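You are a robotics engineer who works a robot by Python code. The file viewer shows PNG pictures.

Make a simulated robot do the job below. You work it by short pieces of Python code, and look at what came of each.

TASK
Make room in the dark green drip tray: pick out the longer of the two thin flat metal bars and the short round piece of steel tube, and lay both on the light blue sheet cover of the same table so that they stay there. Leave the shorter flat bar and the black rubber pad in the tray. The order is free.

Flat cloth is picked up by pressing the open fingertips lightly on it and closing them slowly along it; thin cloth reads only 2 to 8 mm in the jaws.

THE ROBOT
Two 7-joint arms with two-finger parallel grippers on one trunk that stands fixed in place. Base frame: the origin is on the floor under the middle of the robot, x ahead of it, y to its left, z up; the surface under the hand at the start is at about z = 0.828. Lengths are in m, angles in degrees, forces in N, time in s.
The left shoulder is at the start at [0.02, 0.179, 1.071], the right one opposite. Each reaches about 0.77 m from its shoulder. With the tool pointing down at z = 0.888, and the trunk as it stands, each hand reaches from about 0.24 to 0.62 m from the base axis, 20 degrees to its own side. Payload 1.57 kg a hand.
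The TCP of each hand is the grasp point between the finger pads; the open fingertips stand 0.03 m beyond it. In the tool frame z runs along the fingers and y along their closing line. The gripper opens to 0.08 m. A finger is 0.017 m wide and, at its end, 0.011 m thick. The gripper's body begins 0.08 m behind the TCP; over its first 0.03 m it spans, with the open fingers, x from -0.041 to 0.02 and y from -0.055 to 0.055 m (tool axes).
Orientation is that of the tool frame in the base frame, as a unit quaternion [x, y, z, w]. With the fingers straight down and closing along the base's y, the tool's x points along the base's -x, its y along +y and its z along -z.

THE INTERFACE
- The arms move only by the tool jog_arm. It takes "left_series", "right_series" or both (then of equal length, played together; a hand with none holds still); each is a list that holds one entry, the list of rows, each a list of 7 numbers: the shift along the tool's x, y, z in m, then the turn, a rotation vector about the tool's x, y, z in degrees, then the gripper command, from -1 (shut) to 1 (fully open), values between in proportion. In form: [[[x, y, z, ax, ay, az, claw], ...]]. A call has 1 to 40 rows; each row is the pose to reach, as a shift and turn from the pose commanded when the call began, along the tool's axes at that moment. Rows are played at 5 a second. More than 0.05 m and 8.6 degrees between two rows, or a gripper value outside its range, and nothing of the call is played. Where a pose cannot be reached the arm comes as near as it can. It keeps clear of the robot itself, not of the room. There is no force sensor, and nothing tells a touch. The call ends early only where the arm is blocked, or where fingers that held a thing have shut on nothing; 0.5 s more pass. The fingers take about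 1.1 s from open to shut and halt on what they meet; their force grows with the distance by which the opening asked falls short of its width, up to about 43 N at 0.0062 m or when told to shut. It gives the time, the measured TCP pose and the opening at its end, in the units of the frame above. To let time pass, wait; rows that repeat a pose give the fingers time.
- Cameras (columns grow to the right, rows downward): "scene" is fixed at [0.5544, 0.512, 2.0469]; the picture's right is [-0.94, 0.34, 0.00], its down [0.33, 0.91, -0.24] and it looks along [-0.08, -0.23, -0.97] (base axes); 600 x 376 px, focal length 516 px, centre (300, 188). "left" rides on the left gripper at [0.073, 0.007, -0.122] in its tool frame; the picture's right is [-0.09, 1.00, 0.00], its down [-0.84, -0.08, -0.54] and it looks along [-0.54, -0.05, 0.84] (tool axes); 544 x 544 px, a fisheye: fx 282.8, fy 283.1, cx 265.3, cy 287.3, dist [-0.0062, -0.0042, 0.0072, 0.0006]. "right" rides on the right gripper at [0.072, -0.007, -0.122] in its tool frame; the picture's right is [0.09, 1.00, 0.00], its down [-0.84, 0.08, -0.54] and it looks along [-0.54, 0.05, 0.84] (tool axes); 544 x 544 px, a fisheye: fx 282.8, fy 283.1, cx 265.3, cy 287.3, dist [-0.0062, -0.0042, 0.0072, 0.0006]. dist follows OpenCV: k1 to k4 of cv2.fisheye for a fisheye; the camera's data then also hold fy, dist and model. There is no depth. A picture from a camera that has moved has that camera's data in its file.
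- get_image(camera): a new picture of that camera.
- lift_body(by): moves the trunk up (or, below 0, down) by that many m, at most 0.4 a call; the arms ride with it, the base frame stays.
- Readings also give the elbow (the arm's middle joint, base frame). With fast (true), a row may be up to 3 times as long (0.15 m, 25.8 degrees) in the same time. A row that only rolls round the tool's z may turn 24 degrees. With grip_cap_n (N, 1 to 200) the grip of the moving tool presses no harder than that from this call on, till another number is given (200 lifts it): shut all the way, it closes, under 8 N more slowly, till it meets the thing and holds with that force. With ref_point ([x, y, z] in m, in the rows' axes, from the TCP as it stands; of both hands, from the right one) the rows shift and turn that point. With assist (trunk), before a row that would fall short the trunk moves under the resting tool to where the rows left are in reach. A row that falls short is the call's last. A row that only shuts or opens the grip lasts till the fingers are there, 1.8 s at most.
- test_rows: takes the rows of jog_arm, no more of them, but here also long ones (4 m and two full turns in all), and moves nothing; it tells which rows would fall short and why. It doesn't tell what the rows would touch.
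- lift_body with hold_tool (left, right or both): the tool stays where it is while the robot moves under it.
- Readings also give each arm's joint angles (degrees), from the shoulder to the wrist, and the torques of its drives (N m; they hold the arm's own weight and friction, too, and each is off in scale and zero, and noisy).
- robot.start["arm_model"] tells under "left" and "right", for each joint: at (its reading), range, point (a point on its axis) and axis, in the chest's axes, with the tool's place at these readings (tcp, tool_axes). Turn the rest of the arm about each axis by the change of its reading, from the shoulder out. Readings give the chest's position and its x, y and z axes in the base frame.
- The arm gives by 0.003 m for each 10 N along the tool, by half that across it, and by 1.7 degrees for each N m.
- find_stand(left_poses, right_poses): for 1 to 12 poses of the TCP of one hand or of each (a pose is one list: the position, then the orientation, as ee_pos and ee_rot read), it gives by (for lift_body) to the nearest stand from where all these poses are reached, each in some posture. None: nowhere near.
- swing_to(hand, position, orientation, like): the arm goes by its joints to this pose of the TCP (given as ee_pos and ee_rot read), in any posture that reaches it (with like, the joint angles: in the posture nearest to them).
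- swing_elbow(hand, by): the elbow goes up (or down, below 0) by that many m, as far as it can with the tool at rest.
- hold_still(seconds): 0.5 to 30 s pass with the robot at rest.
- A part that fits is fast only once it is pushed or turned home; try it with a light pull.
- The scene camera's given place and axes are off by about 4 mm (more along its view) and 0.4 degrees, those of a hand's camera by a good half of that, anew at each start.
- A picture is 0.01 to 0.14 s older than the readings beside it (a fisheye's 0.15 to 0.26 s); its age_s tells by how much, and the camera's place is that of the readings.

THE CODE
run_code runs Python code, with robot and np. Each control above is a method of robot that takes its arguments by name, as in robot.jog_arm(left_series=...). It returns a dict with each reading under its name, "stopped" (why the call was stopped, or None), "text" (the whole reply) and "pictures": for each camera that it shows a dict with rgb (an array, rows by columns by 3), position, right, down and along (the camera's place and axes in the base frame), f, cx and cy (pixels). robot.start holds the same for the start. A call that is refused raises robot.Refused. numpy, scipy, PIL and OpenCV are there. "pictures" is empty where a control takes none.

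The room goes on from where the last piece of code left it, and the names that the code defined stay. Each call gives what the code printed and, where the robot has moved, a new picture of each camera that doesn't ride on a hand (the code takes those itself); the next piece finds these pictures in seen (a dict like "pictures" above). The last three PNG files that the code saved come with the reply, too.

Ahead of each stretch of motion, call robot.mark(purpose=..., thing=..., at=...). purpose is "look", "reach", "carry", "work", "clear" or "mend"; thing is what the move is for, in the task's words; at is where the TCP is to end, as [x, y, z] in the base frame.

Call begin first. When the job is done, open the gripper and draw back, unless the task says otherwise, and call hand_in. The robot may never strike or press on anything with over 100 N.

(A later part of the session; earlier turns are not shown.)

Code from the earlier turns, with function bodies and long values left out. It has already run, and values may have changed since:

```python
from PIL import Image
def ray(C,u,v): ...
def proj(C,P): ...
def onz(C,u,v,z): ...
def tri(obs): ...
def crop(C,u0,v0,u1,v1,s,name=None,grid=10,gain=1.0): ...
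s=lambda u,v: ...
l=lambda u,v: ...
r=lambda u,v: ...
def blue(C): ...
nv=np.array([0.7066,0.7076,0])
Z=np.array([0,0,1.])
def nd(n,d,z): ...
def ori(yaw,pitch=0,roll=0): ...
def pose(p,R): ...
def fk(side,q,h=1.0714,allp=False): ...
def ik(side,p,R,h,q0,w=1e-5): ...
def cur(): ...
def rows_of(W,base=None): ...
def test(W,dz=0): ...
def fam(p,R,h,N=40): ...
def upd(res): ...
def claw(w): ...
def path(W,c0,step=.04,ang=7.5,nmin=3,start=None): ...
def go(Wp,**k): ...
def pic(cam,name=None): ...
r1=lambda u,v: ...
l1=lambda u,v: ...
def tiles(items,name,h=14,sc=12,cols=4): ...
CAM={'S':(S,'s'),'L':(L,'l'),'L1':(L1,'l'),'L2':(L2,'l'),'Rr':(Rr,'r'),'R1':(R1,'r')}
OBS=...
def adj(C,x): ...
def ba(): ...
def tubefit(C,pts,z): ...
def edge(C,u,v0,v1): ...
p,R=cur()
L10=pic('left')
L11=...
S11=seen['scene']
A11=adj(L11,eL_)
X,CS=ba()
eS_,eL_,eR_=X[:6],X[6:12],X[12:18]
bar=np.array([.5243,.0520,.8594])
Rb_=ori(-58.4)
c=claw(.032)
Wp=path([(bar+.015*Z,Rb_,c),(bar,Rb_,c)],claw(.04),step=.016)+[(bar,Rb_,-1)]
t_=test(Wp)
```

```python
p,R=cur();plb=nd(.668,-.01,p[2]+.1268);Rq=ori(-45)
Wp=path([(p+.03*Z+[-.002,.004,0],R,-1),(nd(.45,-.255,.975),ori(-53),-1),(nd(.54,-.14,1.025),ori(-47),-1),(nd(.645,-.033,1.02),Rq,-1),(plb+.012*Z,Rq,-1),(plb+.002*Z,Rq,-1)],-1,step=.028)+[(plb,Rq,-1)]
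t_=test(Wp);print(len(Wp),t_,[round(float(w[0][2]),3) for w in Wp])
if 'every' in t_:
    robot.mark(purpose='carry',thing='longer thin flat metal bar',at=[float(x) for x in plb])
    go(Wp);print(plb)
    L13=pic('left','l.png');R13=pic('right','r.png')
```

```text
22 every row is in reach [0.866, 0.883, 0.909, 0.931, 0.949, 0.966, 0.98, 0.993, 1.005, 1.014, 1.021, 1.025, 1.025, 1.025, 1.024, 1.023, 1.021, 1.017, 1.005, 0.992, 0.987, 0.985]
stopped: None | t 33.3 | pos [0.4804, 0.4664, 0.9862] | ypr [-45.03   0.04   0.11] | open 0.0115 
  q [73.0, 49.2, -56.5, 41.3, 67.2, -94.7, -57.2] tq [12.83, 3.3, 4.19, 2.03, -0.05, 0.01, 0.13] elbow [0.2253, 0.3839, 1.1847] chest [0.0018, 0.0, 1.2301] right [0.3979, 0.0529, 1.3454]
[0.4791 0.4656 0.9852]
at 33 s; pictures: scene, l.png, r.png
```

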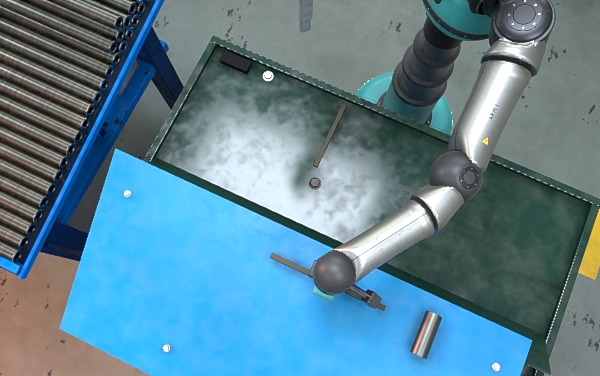

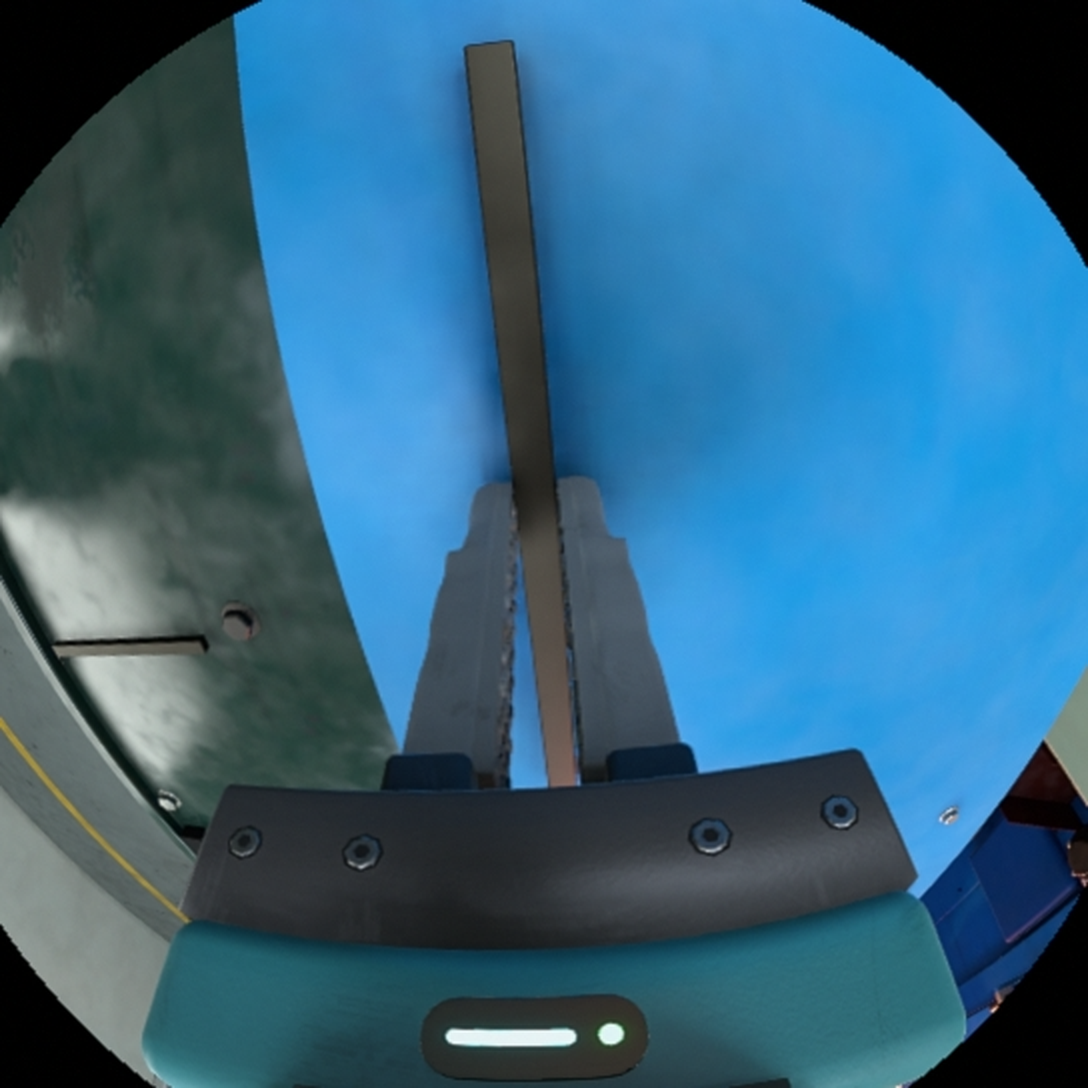

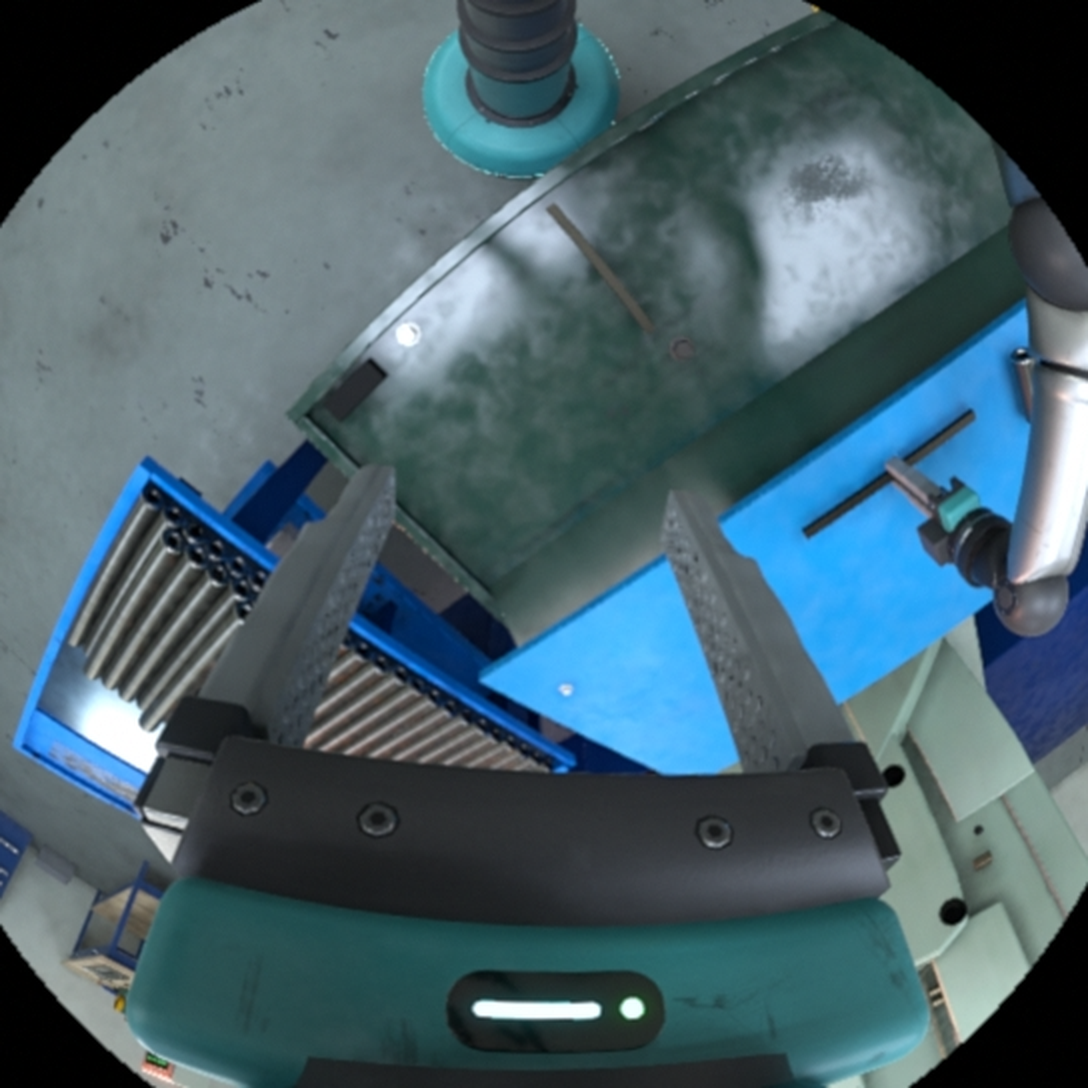

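```python
p,R=cur();p1=p-.0012*Z;end=nd(.57,.0,1.12)
Wp=[(p1,R,-1),(p1,R,claw(.032))]+path([(p1+.04*Z-.004*nv,R,claw(.05)),(end,R,1)],claw(.032),step=.035,start=(p1,R))
t_=test(Wp);print(len(Wp),t_)
if 'every' in t_:
    robot.mark(purpose='clear',thing='longer thin flat metal bar',at=[float(x) for x in end])
    go(Wp)
    L14=pic('left','l.png');S14=pic('scene','s.png')
    Image.fromarray(np.hstack([crop(S11,400,300,455,370,9),crop(S14,400,300,455,370,9)])).save('a.png')
```

```text
10 every row is in reach
stopped: None | t 35.8 | pos [0.4009, 0.4037, 1.1193] | ypr [-45.18  -0.02   0.26] | open 0.0788 
  q [84.1, 68.3, -62.3, 84.6, 85.2, -111.7, -30.3] tq [9.3, 0.7, 5.79, -0.03, 0.03, -0.05, 0.04] elbow [0.1508, 0.4396, 1.2336] chest [0.0016, -0.0001, 1.2305] right [0.3976, 0.0529, 1.3454]
at 36 s; pictures: scene, l.png, s.png, a.png
```

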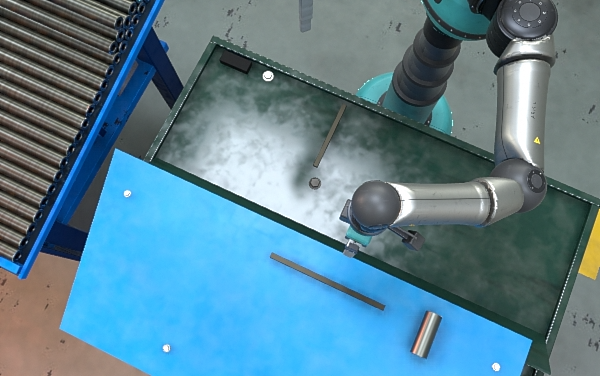

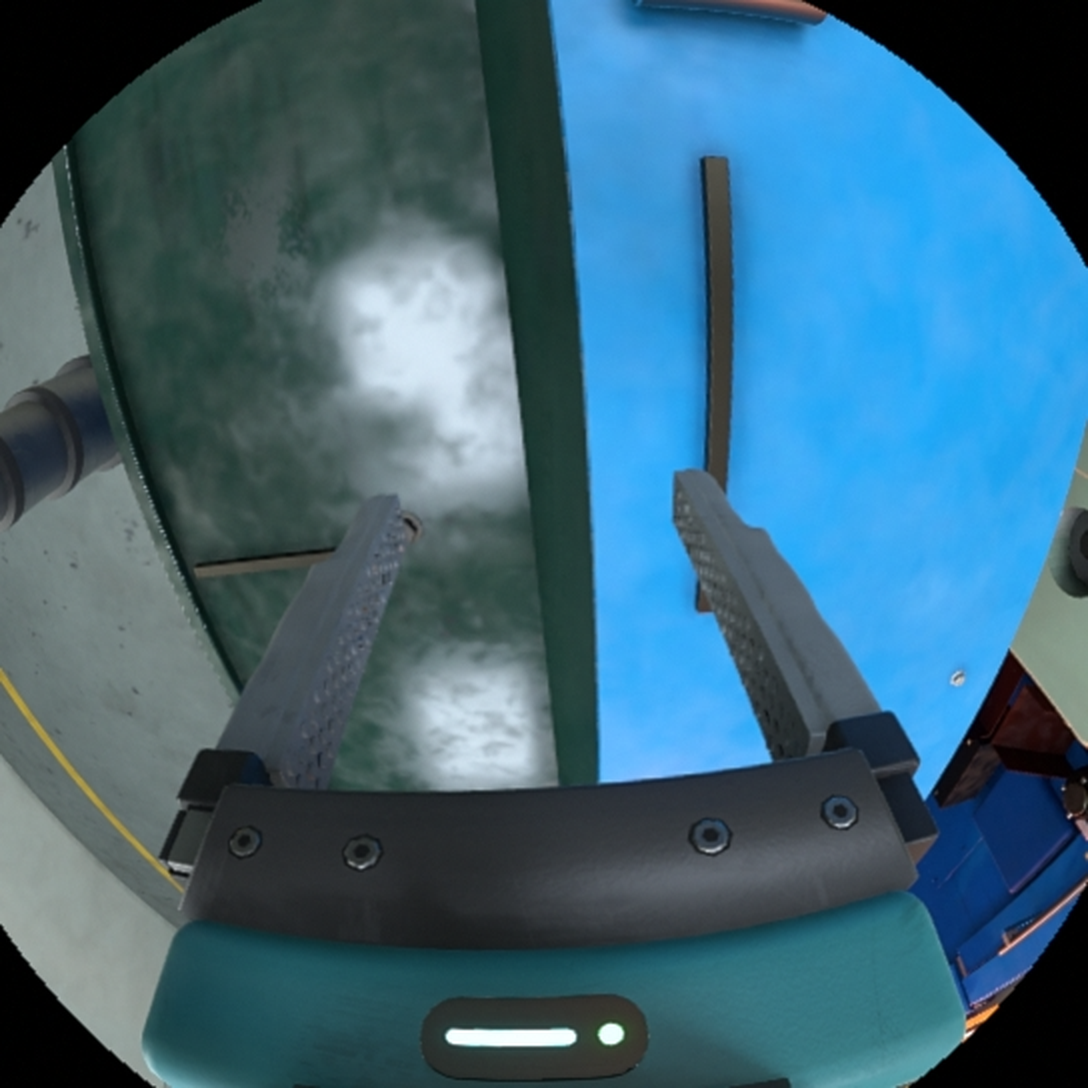

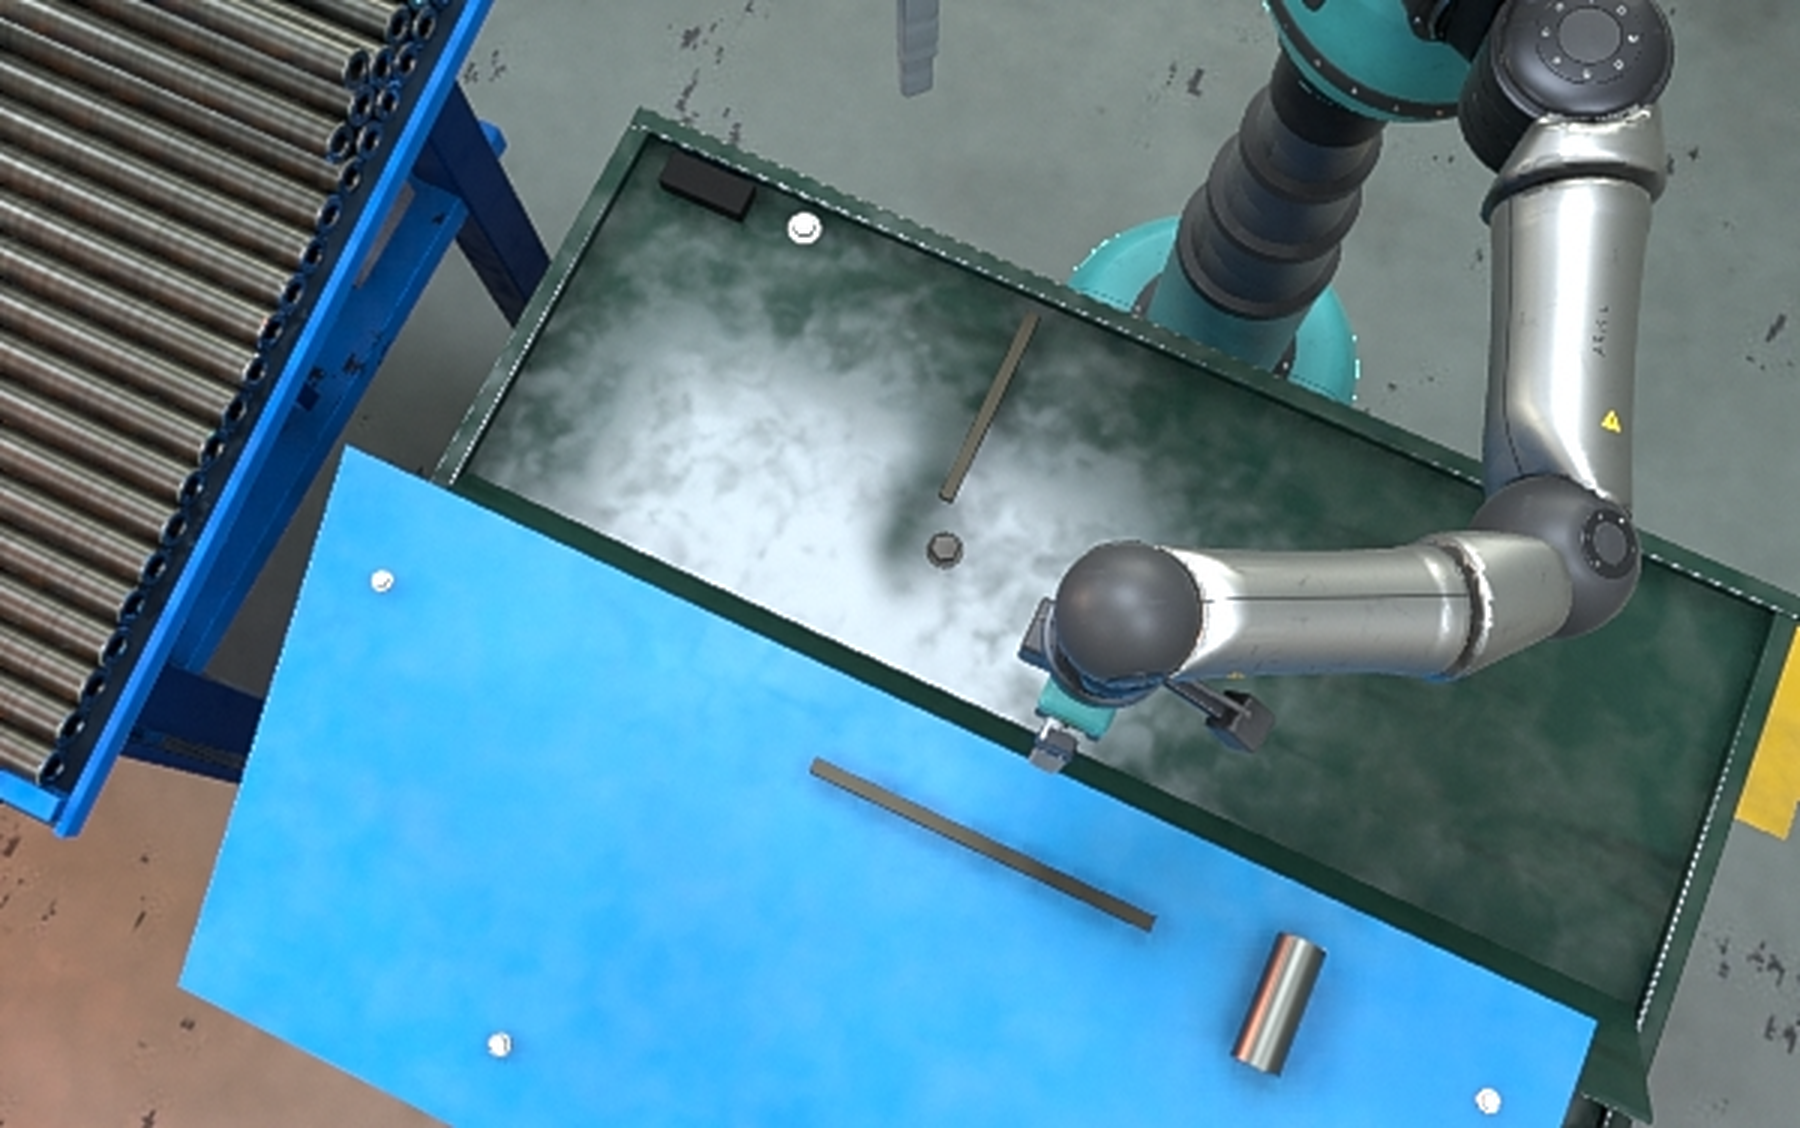

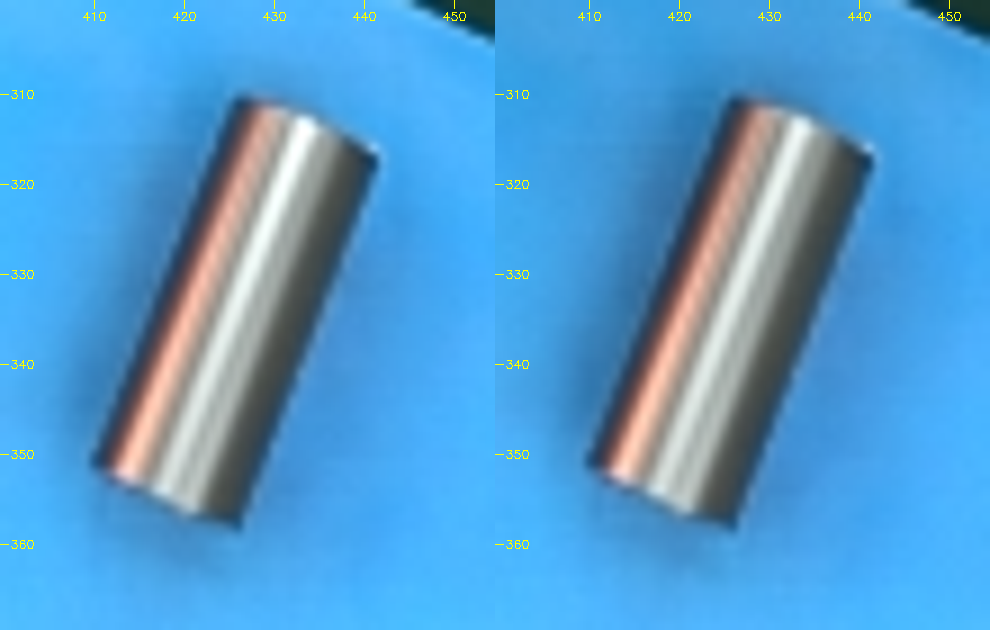

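Request:
hand_in()

```text
Handed in.
```

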